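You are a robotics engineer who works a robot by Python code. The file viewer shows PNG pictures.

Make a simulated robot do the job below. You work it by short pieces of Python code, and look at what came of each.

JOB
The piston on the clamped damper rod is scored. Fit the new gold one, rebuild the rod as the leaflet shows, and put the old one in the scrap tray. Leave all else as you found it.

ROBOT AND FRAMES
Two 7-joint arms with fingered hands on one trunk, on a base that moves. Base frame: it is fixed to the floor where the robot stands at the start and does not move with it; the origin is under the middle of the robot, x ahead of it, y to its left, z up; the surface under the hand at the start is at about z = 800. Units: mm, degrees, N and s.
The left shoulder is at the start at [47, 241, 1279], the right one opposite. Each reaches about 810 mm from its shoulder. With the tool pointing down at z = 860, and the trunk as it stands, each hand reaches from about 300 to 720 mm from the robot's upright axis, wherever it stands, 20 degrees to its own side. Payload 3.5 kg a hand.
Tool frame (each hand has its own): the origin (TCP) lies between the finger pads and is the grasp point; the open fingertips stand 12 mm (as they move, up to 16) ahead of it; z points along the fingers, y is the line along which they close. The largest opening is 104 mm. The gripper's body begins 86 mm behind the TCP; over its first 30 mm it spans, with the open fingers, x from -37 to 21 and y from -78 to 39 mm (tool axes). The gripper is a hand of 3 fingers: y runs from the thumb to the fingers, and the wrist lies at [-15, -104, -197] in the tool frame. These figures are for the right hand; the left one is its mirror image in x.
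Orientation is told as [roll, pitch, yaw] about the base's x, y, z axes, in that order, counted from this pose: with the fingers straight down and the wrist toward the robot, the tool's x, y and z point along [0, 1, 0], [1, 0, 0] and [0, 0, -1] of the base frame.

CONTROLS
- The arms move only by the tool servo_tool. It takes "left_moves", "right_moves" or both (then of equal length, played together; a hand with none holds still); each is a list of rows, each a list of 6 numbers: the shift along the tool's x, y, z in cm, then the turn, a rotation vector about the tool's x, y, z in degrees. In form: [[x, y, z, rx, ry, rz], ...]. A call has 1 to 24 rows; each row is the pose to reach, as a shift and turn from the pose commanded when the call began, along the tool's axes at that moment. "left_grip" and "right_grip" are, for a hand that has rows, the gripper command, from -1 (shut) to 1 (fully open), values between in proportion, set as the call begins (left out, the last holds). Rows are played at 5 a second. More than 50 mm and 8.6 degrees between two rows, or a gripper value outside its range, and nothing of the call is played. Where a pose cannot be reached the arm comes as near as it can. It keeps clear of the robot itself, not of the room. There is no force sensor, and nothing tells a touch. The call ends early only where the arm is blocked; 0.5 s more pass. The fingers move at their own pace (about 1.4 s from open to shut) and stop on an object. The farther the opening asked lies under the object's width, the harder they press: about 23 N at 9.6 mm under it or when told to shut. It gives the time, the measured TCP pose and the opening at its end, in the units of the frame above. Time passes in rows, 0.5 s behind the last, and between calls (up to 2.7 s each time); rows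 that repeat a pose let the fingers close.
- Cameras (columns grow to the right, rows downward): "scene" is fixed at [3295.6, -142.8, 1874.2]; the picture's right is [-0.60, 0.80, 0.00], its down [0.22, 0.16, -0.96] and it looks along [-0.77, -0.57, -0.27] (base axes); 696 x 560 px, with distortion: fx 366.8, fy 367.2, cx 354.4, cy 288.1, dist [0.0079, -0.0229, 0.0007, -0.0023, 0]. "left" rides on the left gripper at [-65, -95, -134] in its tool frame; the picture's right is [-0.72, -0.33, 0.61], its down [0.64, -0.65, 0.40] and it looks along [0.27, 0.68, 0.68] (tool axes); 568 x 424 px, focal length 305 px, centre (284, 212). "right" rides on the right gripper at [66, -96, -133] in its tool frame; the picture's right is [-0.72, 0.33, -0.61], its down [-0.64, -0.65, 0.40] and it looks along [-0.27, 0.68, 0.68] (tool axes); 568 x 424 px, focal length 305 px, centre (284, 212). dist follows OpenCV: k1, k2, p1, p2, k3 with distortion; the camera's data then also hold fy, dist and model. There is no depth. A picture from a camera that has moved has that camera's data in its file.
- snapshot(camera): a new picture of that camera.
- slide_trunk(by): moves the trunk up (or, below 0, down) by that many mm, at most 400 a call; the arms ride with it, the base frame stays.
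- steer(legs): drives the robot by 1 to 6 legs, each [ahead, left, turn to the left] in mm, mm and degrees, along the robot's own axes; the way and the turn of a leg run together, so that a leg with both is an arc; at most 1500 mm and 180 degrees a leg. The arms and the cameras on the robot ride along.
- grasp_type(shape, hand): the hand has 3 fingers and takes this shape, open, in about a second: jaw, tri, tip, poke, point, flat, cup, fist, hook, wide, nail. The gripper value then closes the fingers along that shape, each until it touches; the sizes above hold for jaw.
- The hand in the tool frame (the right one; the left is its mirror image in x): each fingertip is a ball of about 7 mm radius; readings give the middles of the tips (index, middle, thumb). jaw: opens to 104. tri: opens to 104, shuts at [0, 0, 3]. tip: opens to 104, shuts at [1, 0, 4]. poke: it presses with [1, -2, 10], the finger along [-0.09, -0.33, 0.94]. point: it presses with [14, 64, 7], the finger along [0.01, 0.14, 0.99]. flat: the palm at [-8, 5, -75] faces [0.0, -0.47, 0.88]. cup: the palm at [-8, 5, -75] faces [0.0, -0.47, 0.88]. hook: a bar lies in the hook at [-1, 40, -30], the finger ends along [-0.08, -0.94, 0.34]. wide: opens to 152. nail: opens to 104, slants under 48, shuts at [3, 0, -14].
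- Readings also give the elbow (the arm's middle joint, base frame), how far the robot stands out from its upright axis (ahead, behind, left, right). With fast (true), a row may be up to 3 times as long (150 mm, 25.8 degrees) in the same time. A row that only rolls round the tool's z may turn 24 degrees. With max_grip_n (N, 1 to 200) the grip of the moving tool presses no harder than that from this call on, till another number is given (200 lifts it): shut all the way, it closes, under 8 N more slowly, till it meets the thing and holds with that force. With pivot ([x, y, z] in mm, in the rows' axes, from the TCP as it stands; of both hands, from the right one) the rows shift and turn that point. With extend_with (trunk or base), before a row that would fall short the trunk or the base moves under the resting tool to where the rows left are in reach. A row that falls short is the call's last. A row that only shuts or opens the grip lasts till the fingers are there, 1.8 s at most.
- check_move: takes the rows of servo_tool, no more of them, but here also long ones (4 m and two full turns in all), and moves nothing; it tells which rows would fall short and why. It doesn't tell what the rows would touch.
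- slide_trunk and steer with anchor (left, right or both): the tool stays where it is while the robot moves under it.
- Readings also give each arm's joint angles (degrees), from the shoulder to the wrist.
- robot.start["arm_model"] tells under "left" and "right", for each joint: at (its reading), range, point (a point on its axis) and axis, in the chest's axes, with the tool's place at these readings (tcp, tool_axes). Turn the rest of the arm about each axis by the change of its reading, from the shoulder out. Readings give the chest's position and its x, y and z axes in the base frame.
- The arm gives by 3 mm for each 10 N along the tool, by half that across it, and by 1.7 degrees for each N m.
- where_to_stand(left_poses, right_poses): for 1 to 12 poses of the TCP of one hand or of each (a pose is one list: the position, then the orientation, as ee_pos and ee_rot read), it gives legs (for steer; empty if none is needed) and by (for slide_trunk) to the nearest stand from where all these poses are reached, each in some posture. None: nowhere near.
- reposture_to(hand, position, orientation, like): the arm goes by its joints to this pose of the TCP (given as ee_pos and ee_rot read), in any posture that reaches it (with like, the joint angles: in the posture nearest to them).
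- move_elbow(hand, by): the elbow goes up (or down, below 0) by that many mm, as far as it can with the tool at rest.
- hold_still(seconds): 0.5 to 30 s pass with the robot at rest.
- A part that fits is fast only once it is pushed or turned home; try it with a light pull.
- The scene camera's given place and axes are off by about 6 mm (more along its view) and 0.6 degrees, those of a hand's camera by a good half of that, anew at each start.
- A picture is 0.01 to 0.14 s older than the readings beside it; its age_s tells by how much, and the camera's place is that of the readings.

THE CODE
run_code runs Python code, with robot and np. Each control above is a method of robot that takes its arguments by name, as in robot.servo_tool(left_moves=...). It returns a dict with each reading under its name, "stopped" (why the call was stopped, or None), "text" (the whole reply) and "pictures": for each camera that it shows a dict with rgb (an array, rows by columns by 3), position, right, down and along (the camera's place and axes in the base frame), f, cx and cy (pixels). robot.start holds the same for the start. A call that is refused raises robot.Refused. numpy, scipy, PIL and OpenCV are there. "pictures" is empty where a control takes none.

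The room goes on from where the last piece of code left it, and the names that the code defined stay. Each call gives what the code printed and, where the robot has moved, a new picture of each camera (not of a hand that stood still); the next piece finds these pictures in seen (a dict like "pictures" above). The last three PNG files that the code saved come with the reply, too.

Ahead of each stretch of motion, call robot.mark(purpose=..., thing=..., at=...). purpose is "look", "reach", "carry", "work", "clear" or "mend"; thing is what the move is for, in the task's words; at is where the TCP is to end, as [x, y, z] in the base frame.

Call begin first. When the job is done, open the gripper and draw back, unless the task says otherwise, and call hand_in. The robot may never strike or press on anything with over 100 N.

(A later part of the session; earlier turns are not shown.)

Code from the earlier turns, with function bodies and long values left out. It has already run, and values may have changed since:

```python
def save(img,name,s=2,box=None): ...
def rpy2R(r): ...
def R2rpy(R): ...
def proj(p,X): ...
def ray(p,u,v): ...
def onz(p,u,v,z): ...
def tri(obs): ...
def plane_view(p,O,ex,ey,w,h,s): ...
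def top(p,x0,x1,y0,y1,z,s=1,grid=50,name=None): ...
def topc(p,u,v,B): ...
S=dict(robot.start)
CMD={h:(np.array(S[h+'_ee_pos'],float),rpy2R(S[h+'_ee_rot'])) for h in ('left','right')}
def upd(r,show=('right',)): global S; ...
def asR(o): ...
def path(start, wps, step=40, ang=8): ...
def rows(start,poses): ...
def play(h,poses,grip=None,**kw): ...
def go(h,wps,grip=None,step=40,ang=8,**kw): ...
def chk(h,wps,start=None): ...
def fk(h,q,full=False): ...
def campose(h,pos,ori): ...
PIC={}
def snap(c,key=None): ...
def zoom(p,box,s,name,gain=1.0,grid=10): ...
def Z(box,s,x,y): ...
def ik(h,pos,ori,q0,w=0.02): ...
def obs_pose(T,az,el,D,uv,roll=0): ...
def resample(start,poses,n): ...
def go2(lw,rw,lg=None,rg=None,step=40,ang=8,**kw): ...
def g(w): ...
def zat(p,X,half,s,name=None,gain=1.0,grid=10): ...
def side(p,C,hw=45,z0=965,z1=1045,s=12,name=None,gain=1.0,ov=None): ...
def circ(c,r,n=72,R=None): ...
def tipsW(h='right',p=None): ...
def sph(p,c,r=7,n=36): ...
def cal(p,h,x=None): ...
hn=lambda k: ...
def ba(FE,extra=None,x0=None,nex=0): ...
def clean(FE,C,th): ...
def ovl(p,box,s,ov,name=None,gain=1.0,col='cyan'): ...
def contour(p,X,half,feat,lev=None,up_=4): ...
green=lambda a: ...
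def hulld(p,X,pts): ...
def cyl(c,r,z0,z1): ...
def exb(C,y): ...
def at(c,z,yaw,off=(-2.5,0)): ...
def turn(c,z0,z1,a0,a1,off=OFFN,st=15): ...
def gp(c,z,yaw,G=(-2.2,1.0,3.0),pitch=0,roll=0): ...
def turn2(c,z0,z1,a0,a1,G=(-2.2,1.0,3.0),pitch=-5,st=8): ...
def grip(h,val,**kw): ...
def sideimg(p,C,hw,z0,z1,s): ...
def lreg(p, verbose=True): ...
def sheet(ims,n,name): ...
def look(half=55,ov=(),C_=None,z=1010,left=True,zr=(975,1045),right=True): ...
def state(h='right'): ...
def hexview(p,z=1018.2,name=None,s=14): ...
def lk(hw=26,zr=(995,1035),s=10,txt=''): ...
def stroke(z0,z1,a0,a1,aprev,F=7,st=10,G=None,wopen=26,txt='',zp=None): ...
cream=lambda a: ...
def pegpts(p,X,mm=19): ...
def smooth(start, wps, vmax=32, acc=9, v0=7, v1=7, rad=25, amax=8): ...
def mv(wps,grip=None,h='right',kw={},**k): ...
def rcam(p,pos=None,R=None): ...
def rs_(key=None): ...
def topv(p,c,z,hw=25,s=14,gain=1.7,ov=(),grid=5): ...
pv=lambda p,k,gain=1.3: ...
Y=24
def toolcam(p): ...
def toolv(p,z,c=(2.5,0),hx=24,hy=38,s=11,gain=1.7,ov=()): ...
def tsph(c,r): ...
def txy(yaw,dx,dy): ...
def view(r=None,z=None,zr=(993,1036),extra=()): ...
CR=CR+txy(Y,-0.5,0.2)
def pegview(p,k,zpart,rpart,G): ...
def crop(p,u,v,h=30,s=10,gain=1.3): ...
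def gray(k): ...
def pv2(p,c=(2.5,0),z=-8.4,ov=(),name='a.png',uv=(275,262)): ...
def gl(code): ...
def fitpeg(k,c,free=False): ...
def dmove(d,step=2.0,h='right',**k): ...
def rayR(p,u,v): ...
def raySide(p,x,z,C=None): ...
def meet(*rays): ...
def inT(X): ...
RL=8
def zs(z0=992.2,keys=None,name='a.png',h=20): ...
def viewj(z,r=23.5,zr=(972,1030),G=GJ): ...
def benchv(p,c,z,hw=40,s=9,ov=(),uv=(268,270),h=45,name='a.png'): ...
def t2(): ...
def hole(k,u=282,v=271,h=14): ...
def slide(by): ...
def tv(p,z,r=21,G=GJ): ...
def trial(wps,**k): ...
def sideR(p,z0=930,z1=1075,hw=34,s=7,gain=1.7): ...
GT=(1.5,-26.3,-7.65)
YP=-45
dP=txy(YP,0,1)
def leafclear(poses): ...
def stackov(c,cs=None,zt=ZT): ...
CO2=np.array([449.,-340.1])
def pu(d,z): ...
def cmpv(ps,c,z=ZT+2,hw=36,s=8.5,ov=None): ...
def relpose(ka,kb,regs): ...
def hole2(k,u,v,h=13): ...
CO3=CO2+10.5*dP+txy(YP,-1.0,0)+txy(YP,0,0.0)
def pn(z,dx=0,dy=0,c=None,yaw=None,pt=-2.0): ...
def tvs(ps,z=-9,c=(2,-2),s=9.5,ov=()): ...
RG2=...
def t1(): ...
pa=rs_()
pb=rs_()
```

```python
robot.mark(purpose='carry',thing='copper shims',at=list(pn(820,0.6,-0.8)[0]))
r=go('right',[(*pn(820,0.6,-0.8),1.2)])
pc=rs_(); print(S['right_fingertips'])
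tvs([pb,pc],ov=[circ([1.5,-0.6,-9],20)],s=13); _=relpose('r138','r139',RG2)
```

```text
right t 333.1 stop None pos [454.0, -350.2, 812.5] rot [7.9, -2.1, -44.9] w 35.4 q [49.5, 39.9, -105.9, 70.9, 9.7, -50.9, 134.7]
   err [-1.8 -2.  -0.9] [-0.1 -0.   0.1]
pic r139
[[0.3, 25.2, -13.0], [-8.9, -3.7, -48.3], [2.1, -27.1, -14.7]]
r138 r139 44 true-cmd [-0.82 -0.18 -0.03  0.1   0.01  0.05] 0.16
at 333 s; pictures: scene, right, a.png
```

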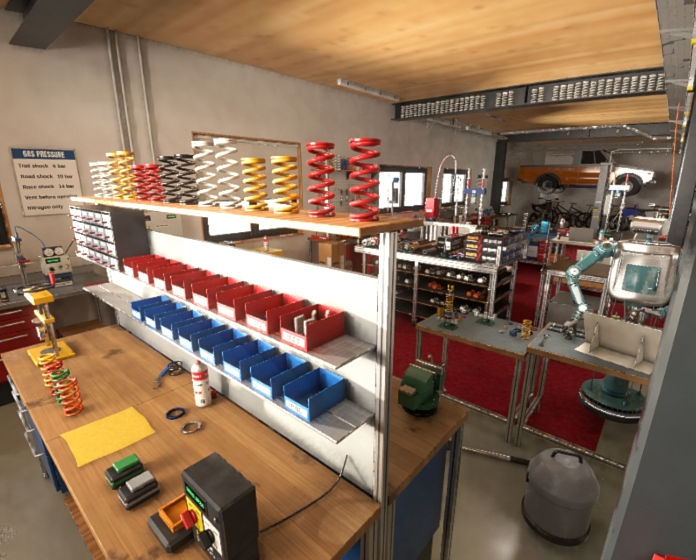

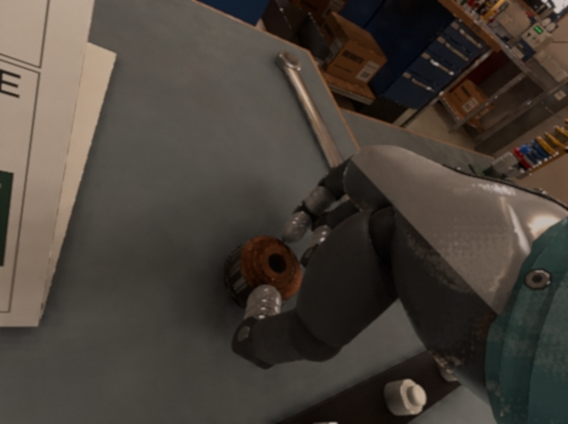

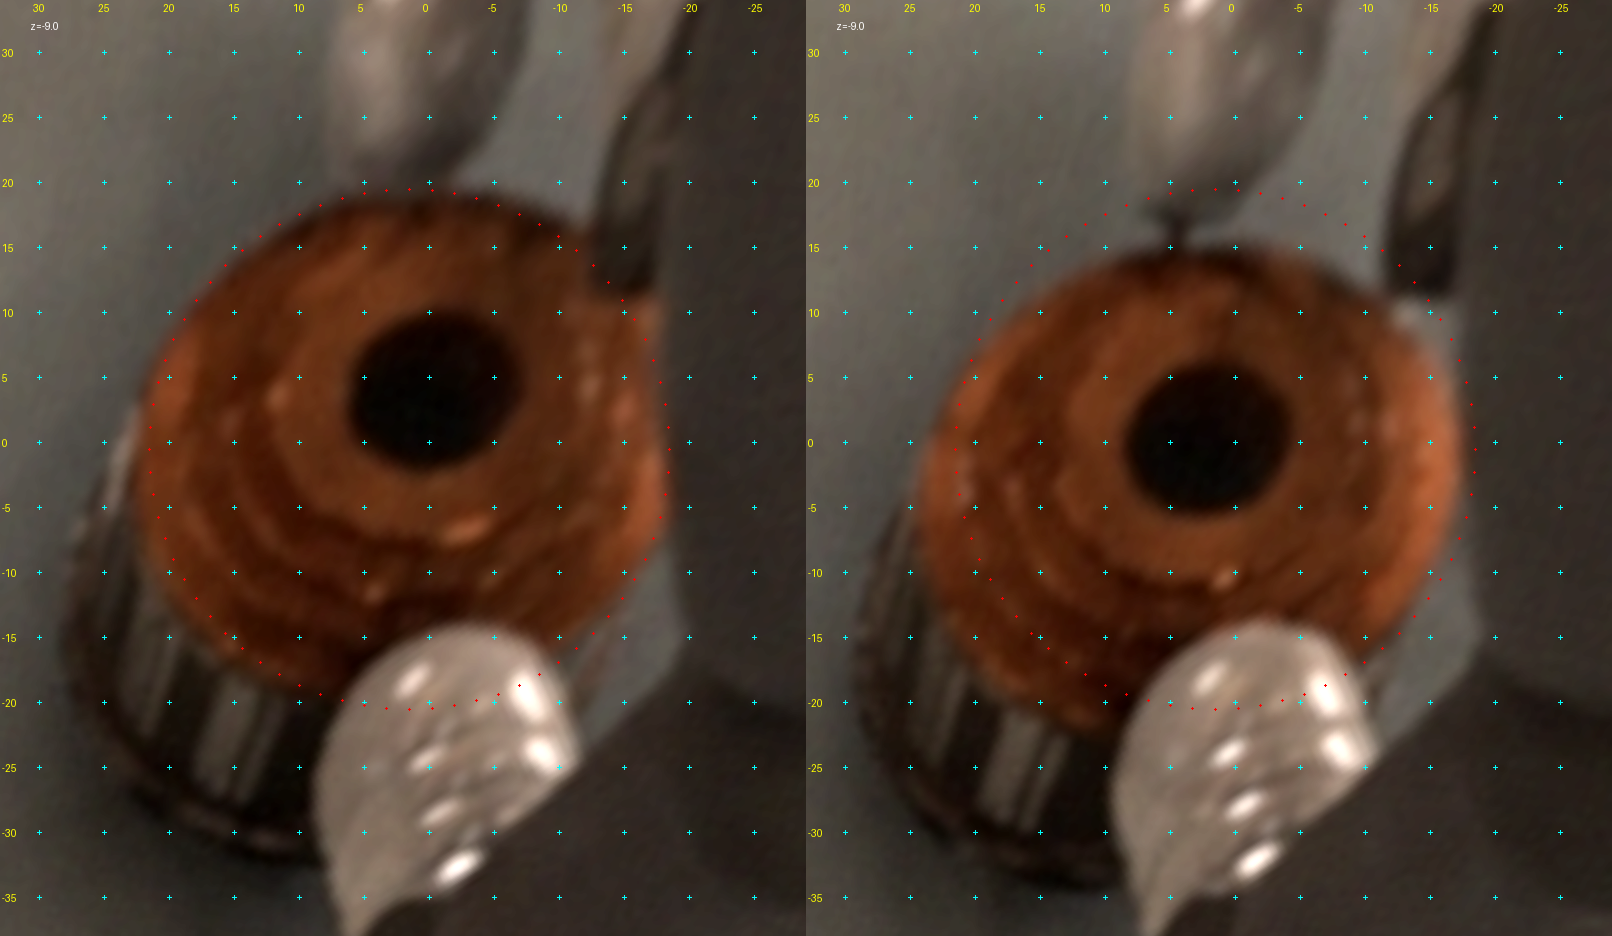

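```python
robot.mark(purpose='mend',thing='copper shims',at=list(pn(814.4,1.0,-0.6)[0]))
r=go('right',[pn(820,1.0,-0.6),(*pn(814.4,1.0,-0.6),2.0)],grip=g(42),max_grip_n=2.5)
pa=rs_()
r=grip('right',g(30),max_grip_n=2.5)
pb=rs_()
tvs([pa,pb],ov=[circ([1.5,-0.6,-9],20)],s=13); _=relpose('r138','r140',RG2); _=relpose('r140','r141',RG2)
```

```text
right t 334.4 stop None pos [455.4, -350.3, 808.0] rot [7.9, -2.1, -44.9] w 41.5 q [48.9, 39.1, -105.8, 69.3, 9.5, -50.1, 134.9]
   err [-0.8 -2.2  0.2] [-0.1 -0.   0.1]
pic r140
right t 335.4 stop None pos [455.6, -350.7, 808.1] rot [7.8, -2.3, -44.9] w 35.7 q [48.9, 39.0, -105.7, 69.2, 9.4, -50.1, 134.9]
   tips [[1.3, 23.2, -14.6], [-8.4, -4.1, -49.5], [1.9, -26.5, -16.8]] [[471.1, -367.1, 823.7], [440.7, -357.1, 855.8], [436.1, -331.8, 823.9]]
pic r141
r138 r140 44 true-cmd [-0.34 -0.14  0.78  0.05  0.03  0.04] 0.08
r140 r141 48 true-cmd [ 0.19 -0.44  0.1  -0.03 -0.09 -0.03] 0.15
at 335 s; pictures: scene, right, a.png
```

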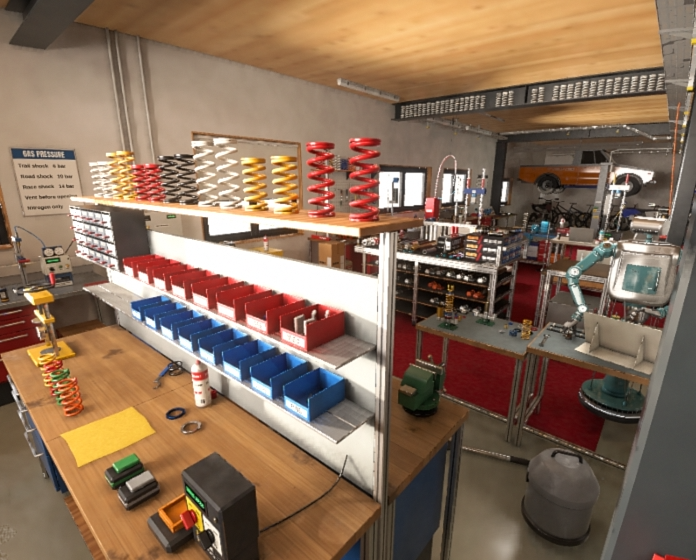

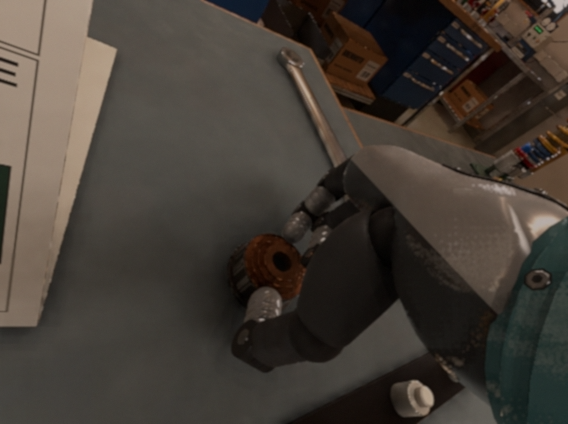

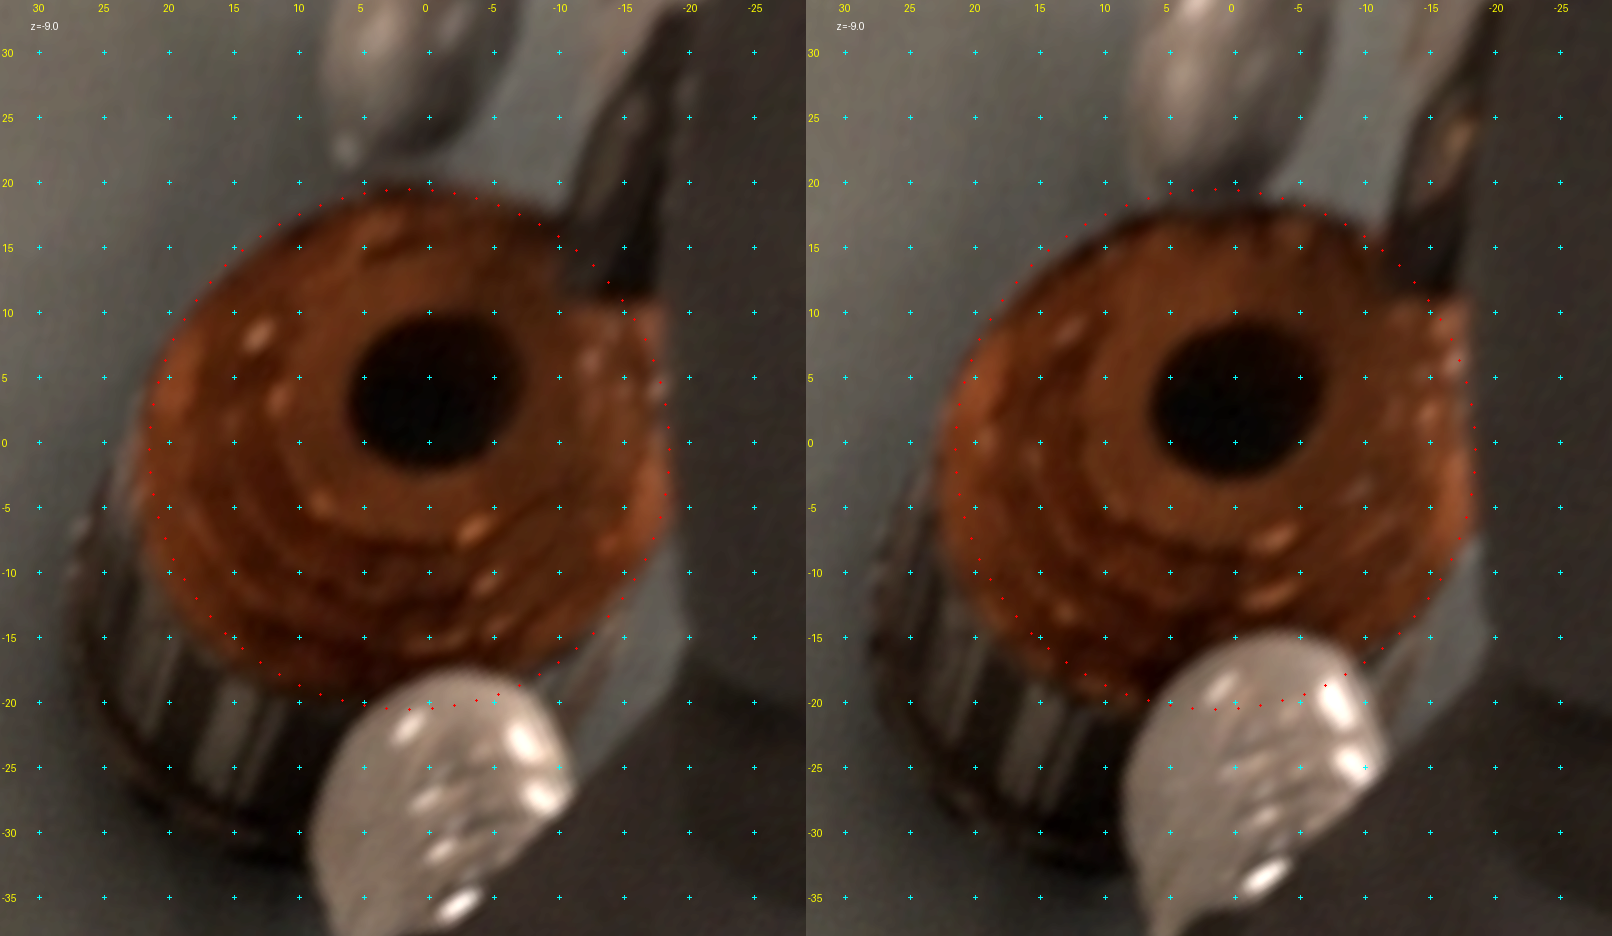

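```python
r=go('right',[(*pn(819.6,1.0,-0.6),1.3)])
pc=rs_(); print(S['right_fingertips'])
tvs([pb,pc],ov=[circ([1.5,-0.6,-9],20)],s=13); _=relpose('r141','r142',RG2)
```

```text
right t 336.7 stop None pos [456.1, -349.1, 811.5] rot [7.8, -2.0, -44.9] w 33.6 q [49.3, 39.5, -105.5, 70.6, 9.7, -51.0, 134.4]
   err [-0.1 -1.  -1.5] [-0.1  0.1  0.1]
pic r142
[[2.2, 23.1, -14.5], [-9.1, -3.6, -51.8], [1.9, -26.5, -14.6]]
r141 r142 52 true-cmd [ 0.04  1.83 -0.98  0.08  0.06  0.  ] 0.26
at 337 s; pictures: scene, right, a.png
```

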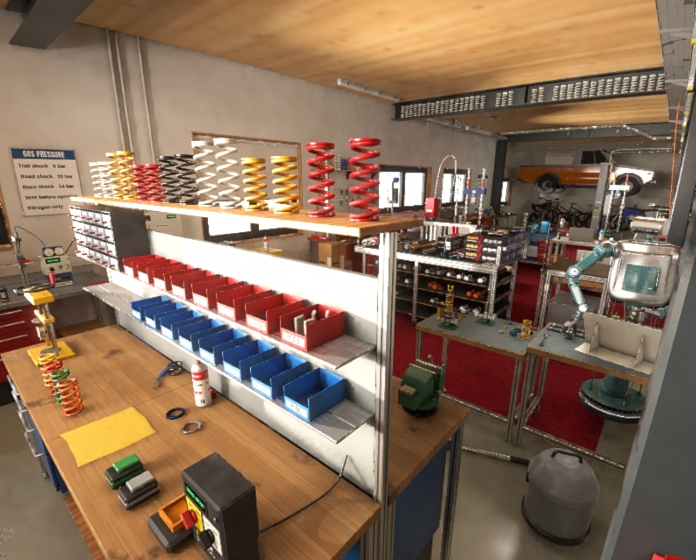

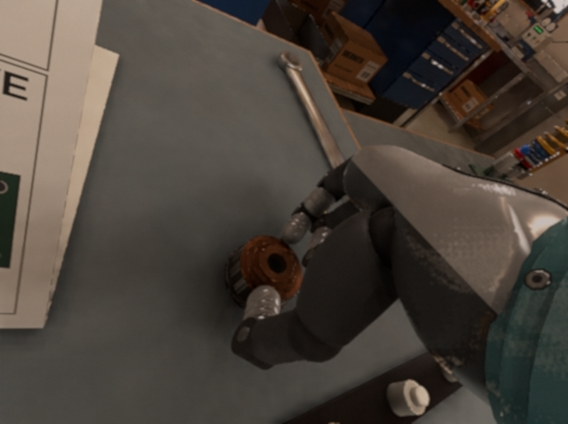

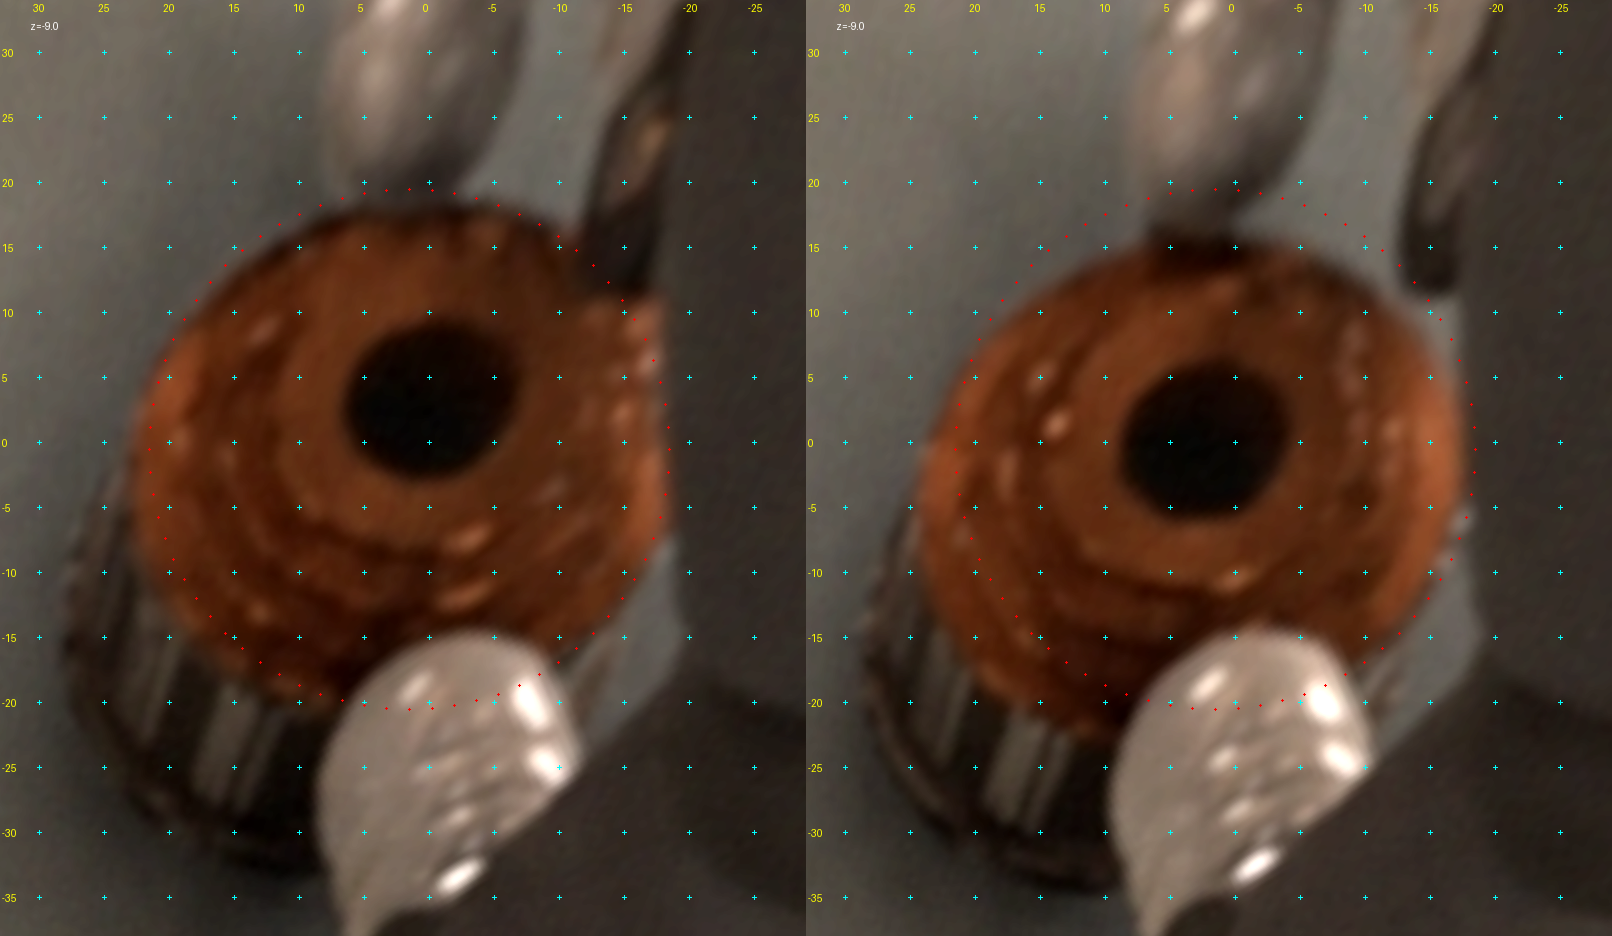

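```python
r=go('right',[pn(818.2,1.6,-0.6)],grip=g(38),max_grip_n=4)
pa=rs_()
r=grip('right',g(28),max_grip_n=4)
pb=rs_()
tvs([pc,pa,pb],ov=[circ([1.5,-0.6,-9],20)],s=10); _=relpose('r142','r143',RG2); _=relpose('r143','r144',RG2)
```

```text
right t 337.4 stop None pos [455.3, -349.0, 810.3] rot [7.8, -2.0, -44.9] w 36.8 q [49.1, 39.4, -105.5, 70.3, 9.6, -50.8, 134.5]
   err [-1.3 -1.3 -1.3] [-0.1  0.1  0.1]
pic r143
right t 338.5 stop None pos [455.1, -348.8, 810.3] rot [7.8, -2.0, -44.9] w 33.2 q [49.1, 39.4, -105.5, 70.3, 9.6, -50.8, 134.5]
   tips [[2.4, 24.0, -13.7], [-9.1, -3.6, -51.8], [2.0, -24.2, -15.2]] [[472.1, -365.0, 825.0], [440.0, -356.4, 860.2], [437.5, -331.4, 824.8]]
pic r144
r142 r143 61 true-cmd [-0.37 -0.56  0.53  0.   -0.04  0.01] 0.13
r143 r144 52 true-cmd [-0.19  0.2   0.03  0.02  0.02  0.02] 0.11
at 338 s; pictures: scene, a.png
```

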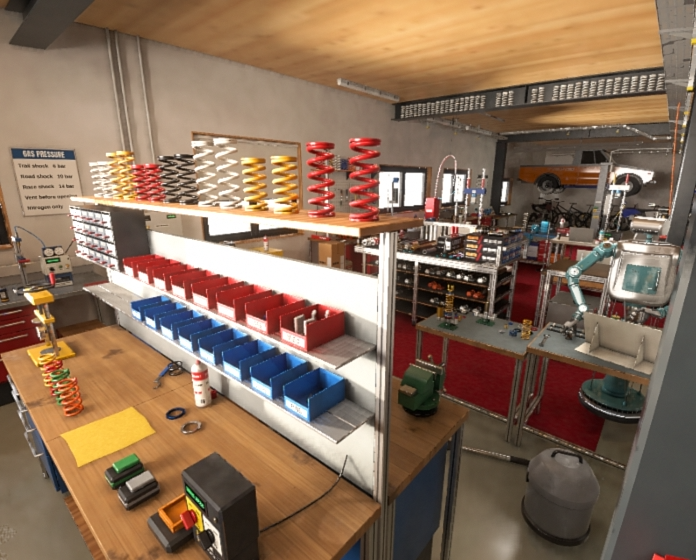

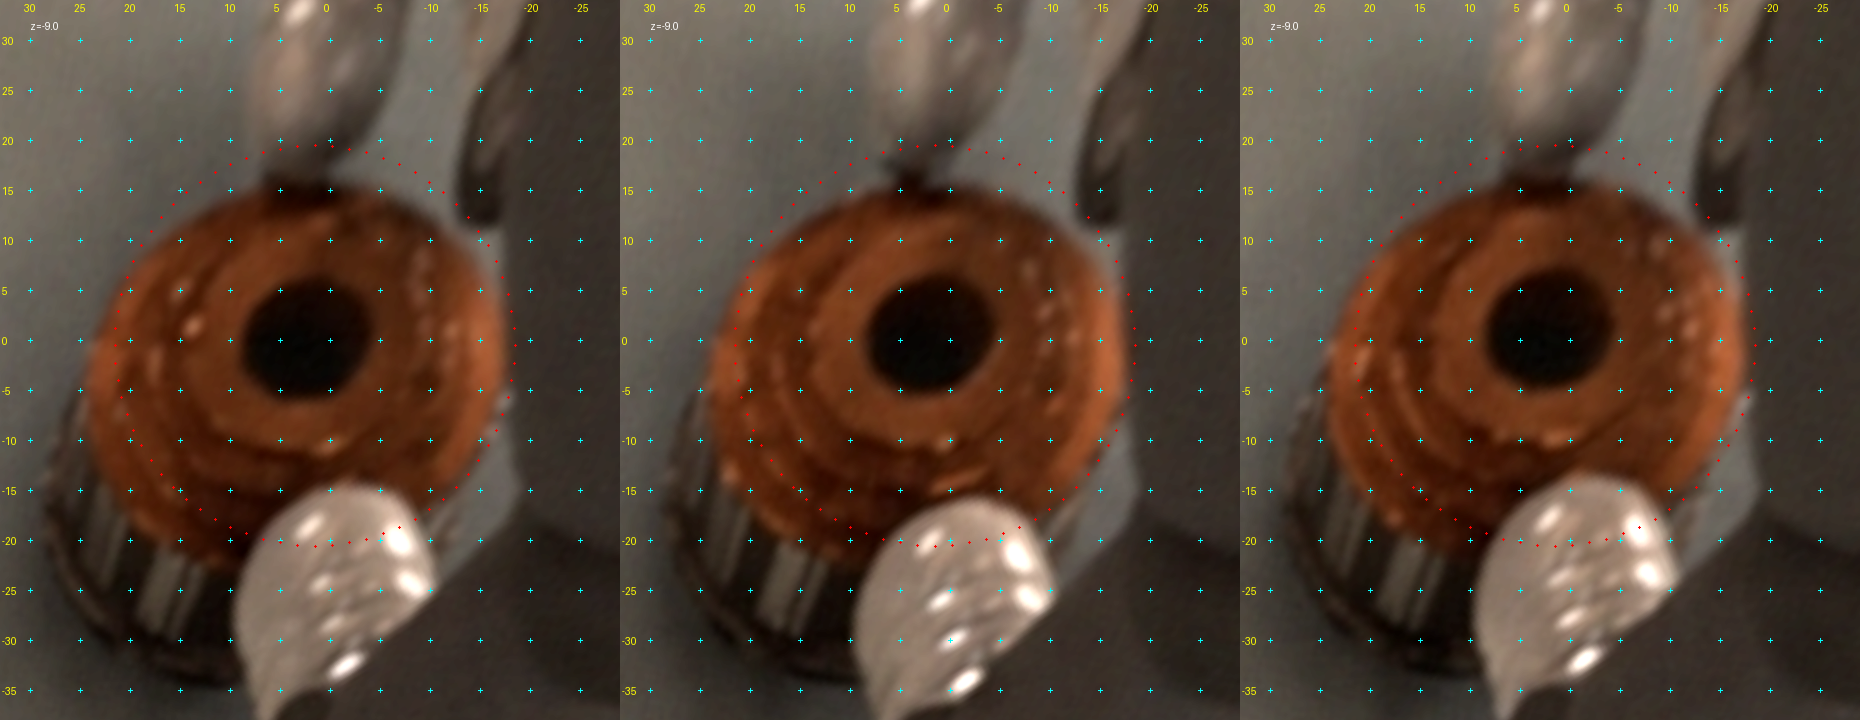

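```python
r=go('right',[(*pn(822.4,1.6,-0.6),1.1)])
pc=rs_(); print(S['right_fingertips'])
tvs([pb,pc],ov=[circ([1.5,-0.6,-9],20)],s=13); _=relpose('r144','r145',RG2)
```

```text
right t 339.6 stop None pos [455.4, -347.6, 815.8] rot [7.8, -2.0, -44.9] w 33.5 q [49.5, 40.0, -105.3, 71.6, 9.9, -51.6, 134.1]
   err [-1.2  0.1  0. ] [-0.1  0.1  0.1]
pic r145
[[1.9, 25.0, -13.5], [-9.6, -4.8, -54.0], [2.0, -24.2, -15.2]]
r144 r145 55 true-cmd [ 0.06  1.04 -0.17  0.12 -0.02  0.02] 0.24
at 340 s; pictures: scene, right, a.png
```

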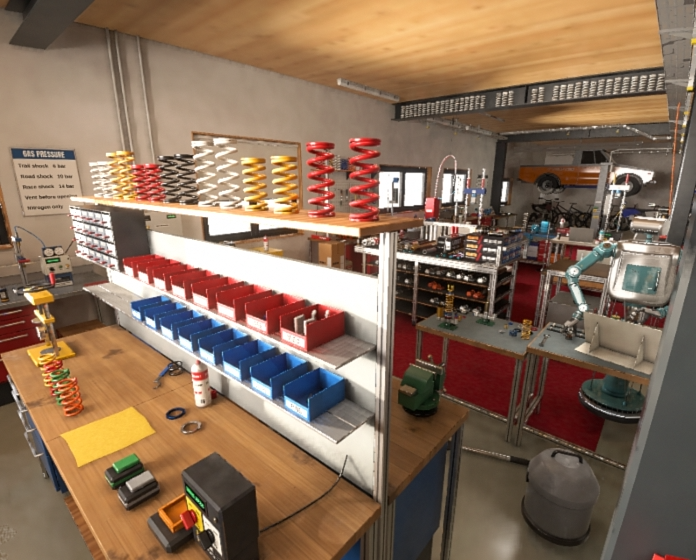

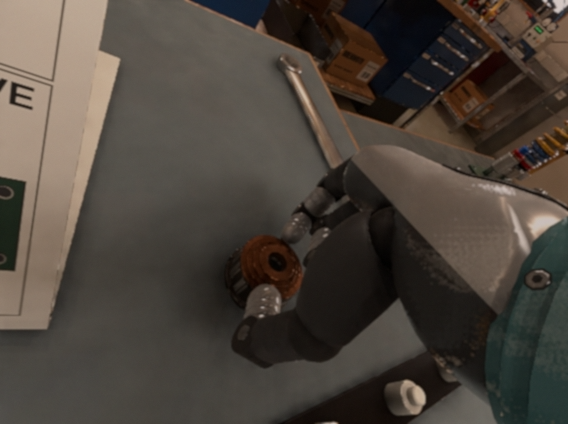

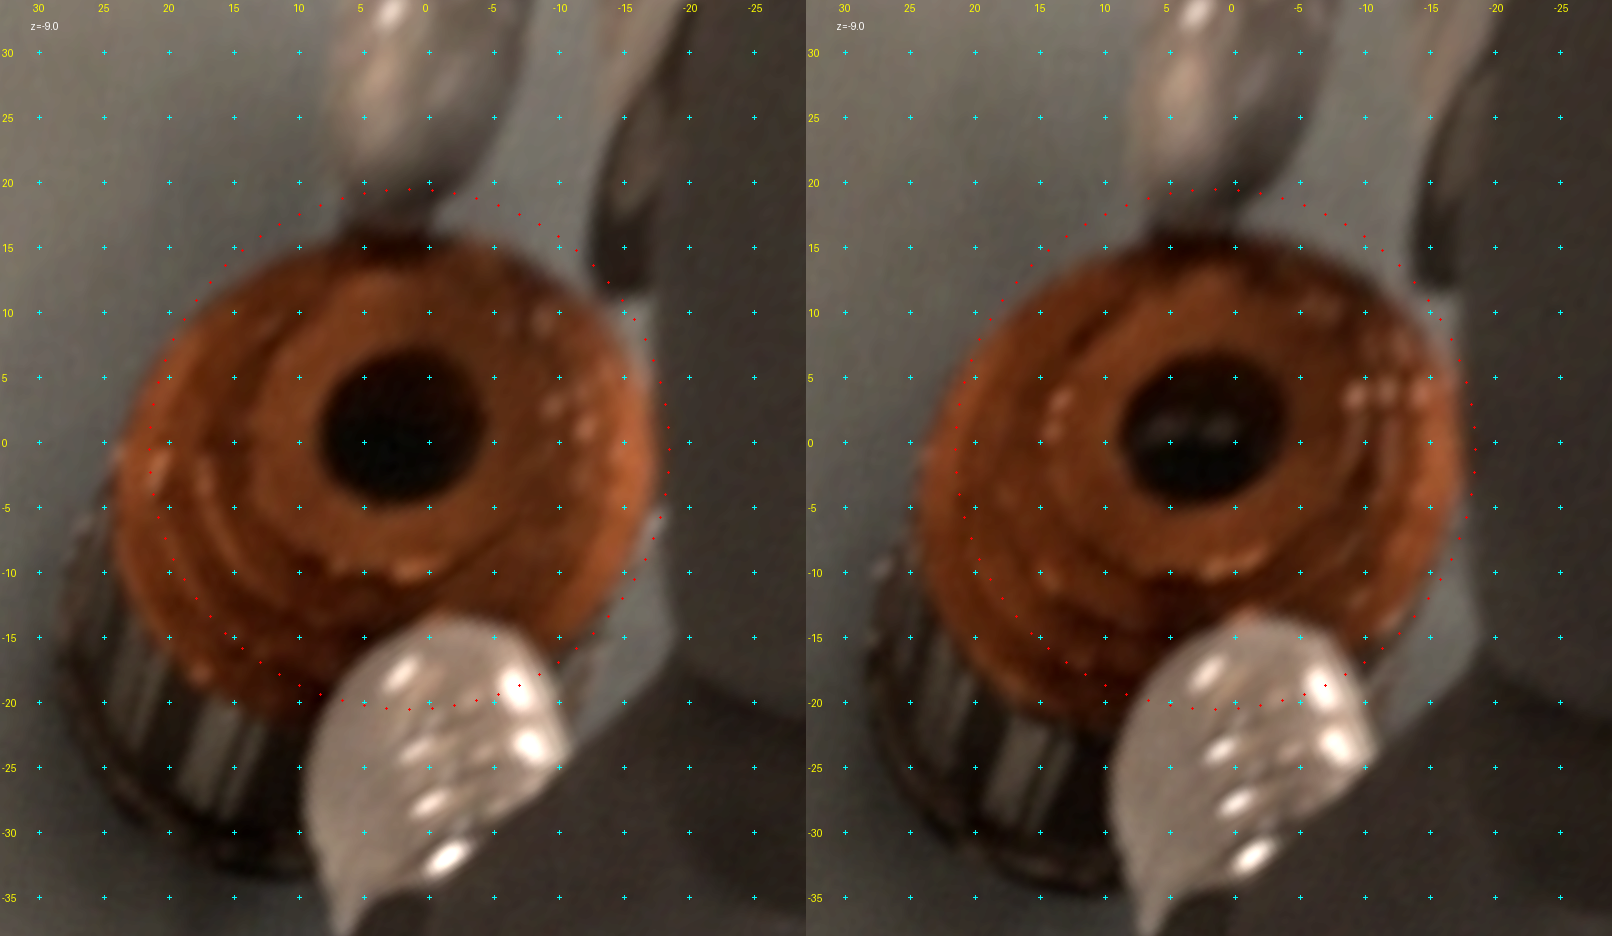

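```python
GK=(2.0,-0.6,-6.5)
robot.mark(purpose='carry',thing='copper shims',at=list(gp(CR,1000,Y,GK,-2,RL)[0]))
r=mv([pn(837,1.6,-0.6)],vmax=4,acc=1,v0=1.5,v1=3)
pd_=rs_(); print(S['right_fingertips'],S['right_gripper_width'])
tvs([pb,pc,pd_],ov=[circ([1.5,-0.6,-9],20)],s=10)
for k in ('r144','r145','r146'): print(hole2(k,277,261))
```

```text
right t 340.9 stop None pos [456.9, -347.7, 829.5] rot [7.9, -2.1, -44.9] w 33.5 q [51.9, 41.9, -106.8, 75.4, 11.0, -53.0, 134.0]
   err [ 0.3 -0.  -0.9] [-0.1 -0.   0.1]
pic r146
[[1.9, 25.0, -13.5], [-9.6, -4.8, -54.0], [2.0, -24.2, -15.2]] 33.5
(array([277.42307692, 261.74615385]), np.int64(260))
(array([277.10791367, 261.70143885]), np.int64(278))
(array([272.07894737, 255.42982456]), np.int64(114))
at 341 s; pictures: scene, right, a.png
```

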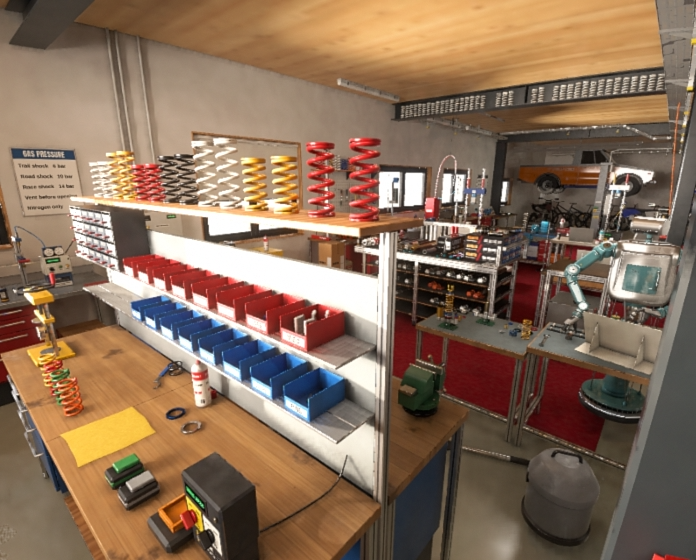

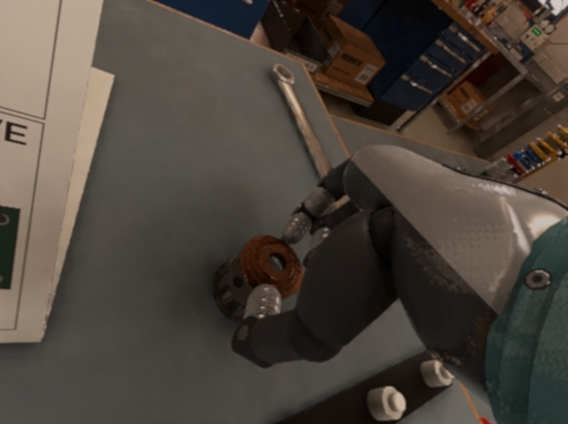

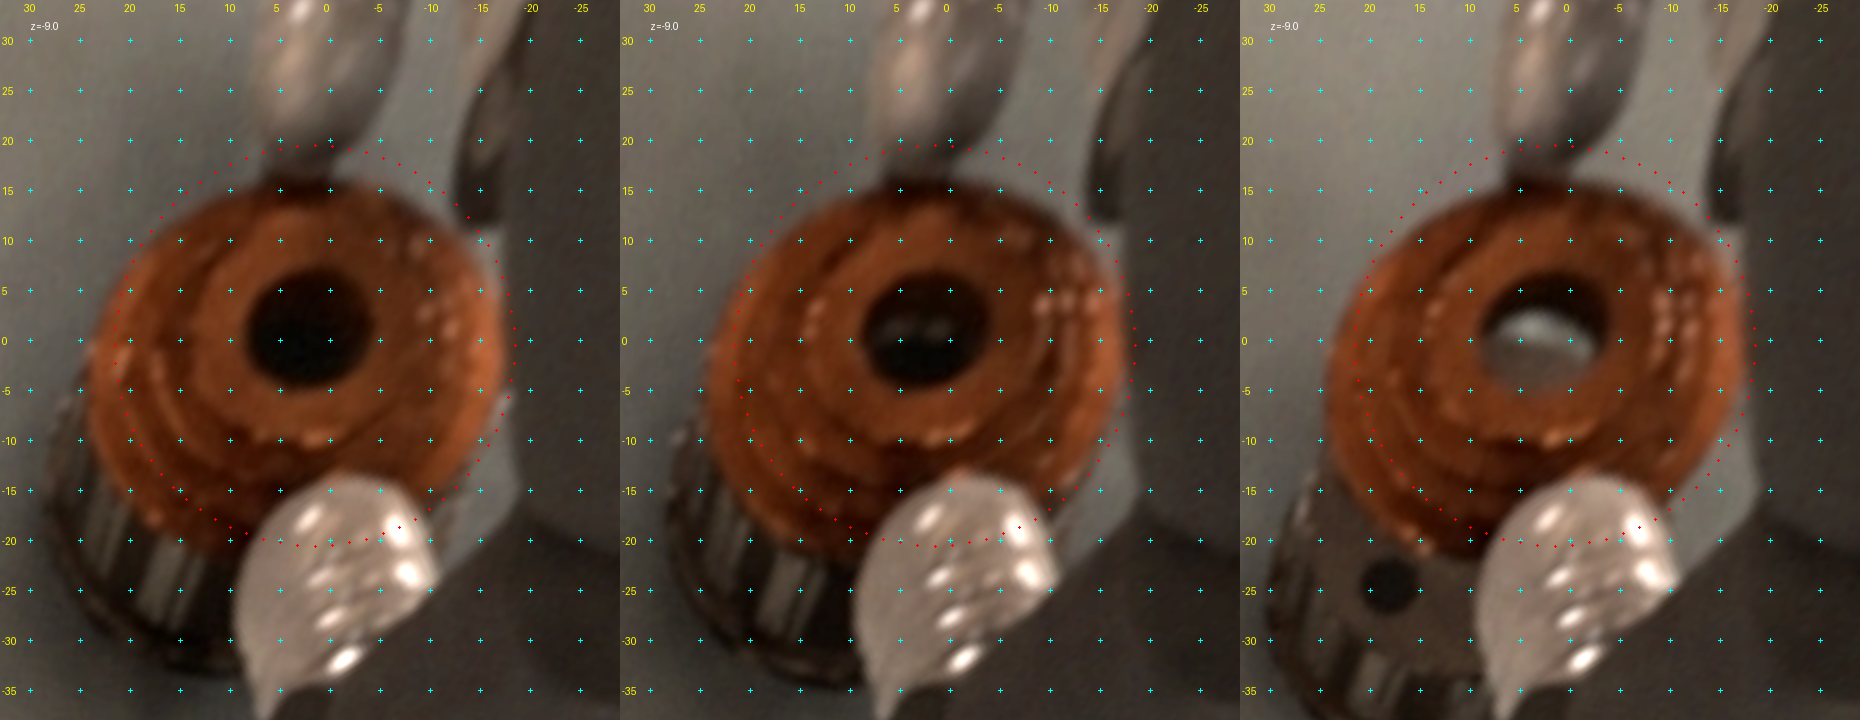

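```python
CK=CR+txy(24,0,0.3)
wps=[gp((450,-342),880,-38,GK,-2,RL),gp((385,-225),1038,12,GK,-2,RL),gp(CK,1044,Y,GK,-2,RL),gp(CK,1034.5,Y,GK,-2,RL)]
kk=dict(vmax=19,acc=2.5,v0=3,v1=2,rad=60,amax=4.5)
ps=smooth(CMD['right'],wps,**kk); print(len(ps),leafclear(ps)); t_=trial(wps,**kk); print(t_)
print(np.round([p_+R_@np.array(GK) for p_,R_ in ps[-10:]],1))
```

```text
28 {'cam': 91, 'wrist': 177, 'kn': 51, 'body': 80}
every row is in reach | 
[[ 382.3 -198.7 1035.8]
 [ 378.9 -181.  1039.5]
 [ 376.1 -162.8 1041. ]
 [ 373.6 -145.8 1041.8]
 [ 371.5 -131.  1042.5]
 [ 369.7 -118.6 1043.1]
 [ 368.3 -108.5 1043.6]
 [ 367.3 -101.7 1042.9]
 [ 367.2 -100.7 1037.6]
 [ 367.2 -100.7 1034.5]]
at 341 s; pictures: scene
```

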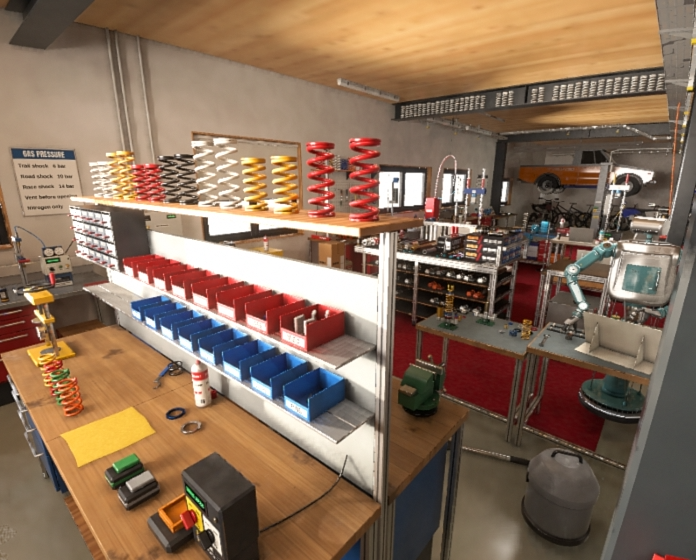

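```python
kk=dict(vmax=23.5,acc=3.0,v0=3,v1=2,rad=60,amax=5.4)
ps=smooth(CMD['right'],wps,**kk); print(len(ps))
if len(ps)<=24:
    r=play('right',ps); print(S['right_joint angles'])
    pr,pl=view(20,-6.5,zr=(1012,1060)); sideR(pr,985,1065,hw=34,s=12).save('a.png')
```

```text
24
right t 346.2 stop None pos [369.1, -102.7, 1027.6] rot [8.1, -1.9, 23.8] w 33.5 q [79.6, 46.1, -115.5, 126.6, 19.8, -51.1, 88.4]
   err [ 0.7 -1.4 -0.2] [ 0.1  0.1 -0.2]
[79.6, 46.1, -115.5, 126.6, 19.8, -51.1, 88.4]
pic r147
   w 33.5 [[1.9, 25.0, -13.5], [-9.6, -4.8, -54.0], [2.0, -24.2, -15.2]]
at 346 s; pictures: scene, right, w2.png, a.png
```

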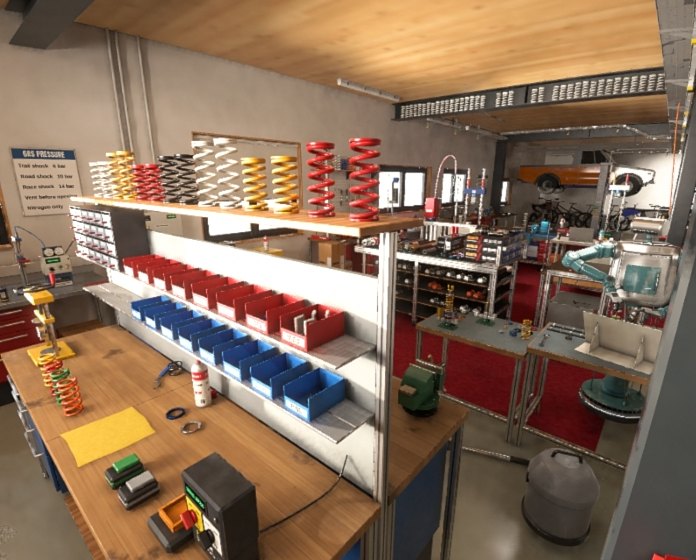

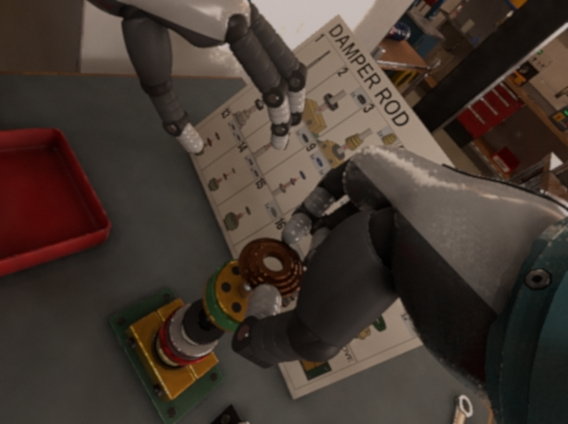

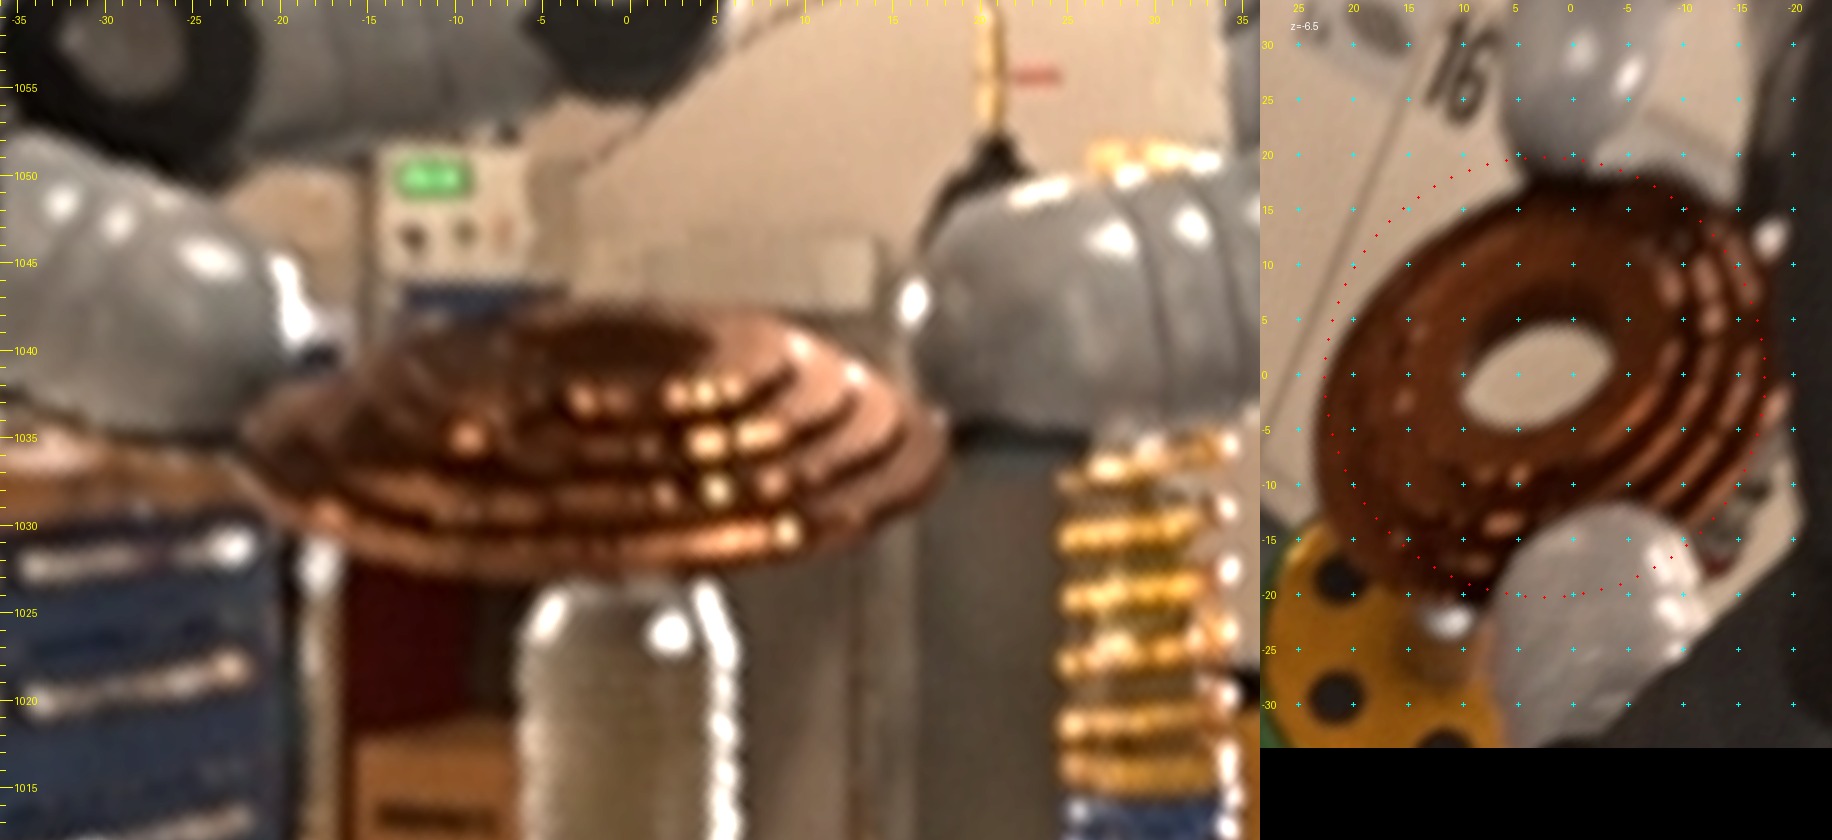

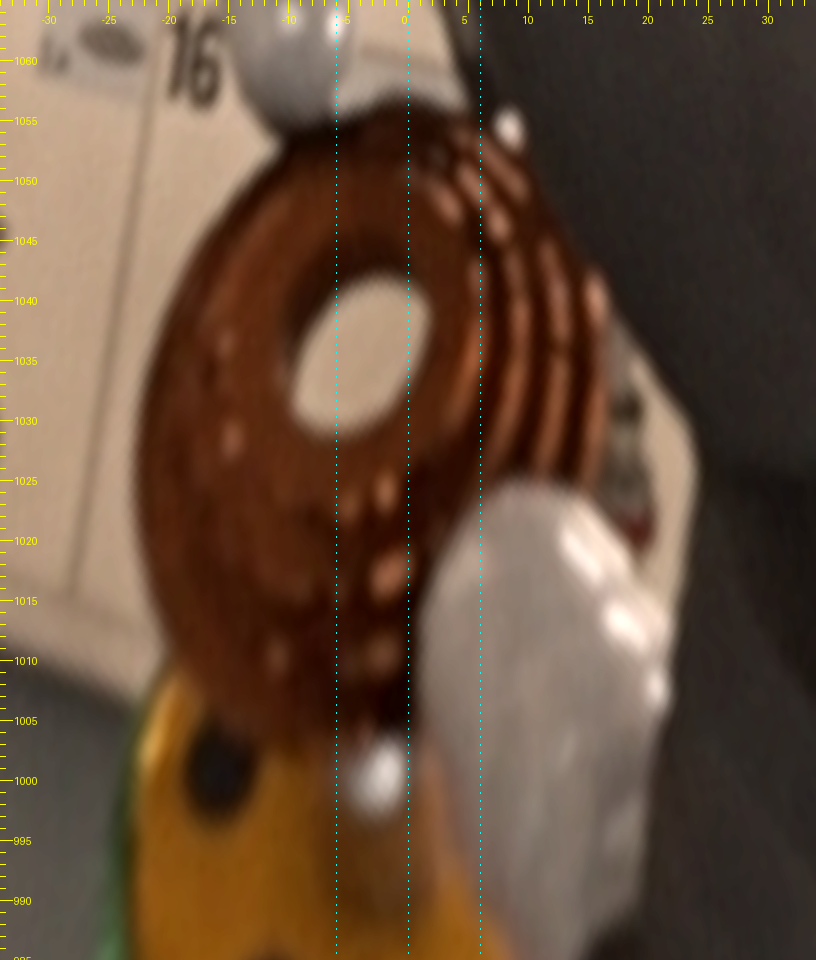

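```python
CK2=CK+txy(24,0,-1.4)
r=go('right',[(*gp(CK2,1032.0,Y,GK,-2,23),40,5.5)]); print(S['right_joint angles'])
pr,pl=view(20,-6.5,zr=(1012,1060)); sideR(pr,975,1065,hw=34,s=12).save('a.png')
```

```text
right t 347.2 stop None pos [365.2, -101.2, 1024.9] rot [23.1, -2.2, 24.2] w 33.5 q [76.1, 53.1, -113.9, 121.7, 21.7, -29.9, 88.6]
   err [-1.2 -1.  -0.4] [ 0.2 -0.1  0.2]
[76.1, 53.1, -113.9, 121.7, 21.7, -29.9, 88.6]
pic r148
   w 33.5 [[1.9, 25.0, -13.5], [-9.6, -4.8, -54.0], [2.0, -24.2, -15.2]]
at 347 s; pictures: scene, right, w0.png, a.png
```

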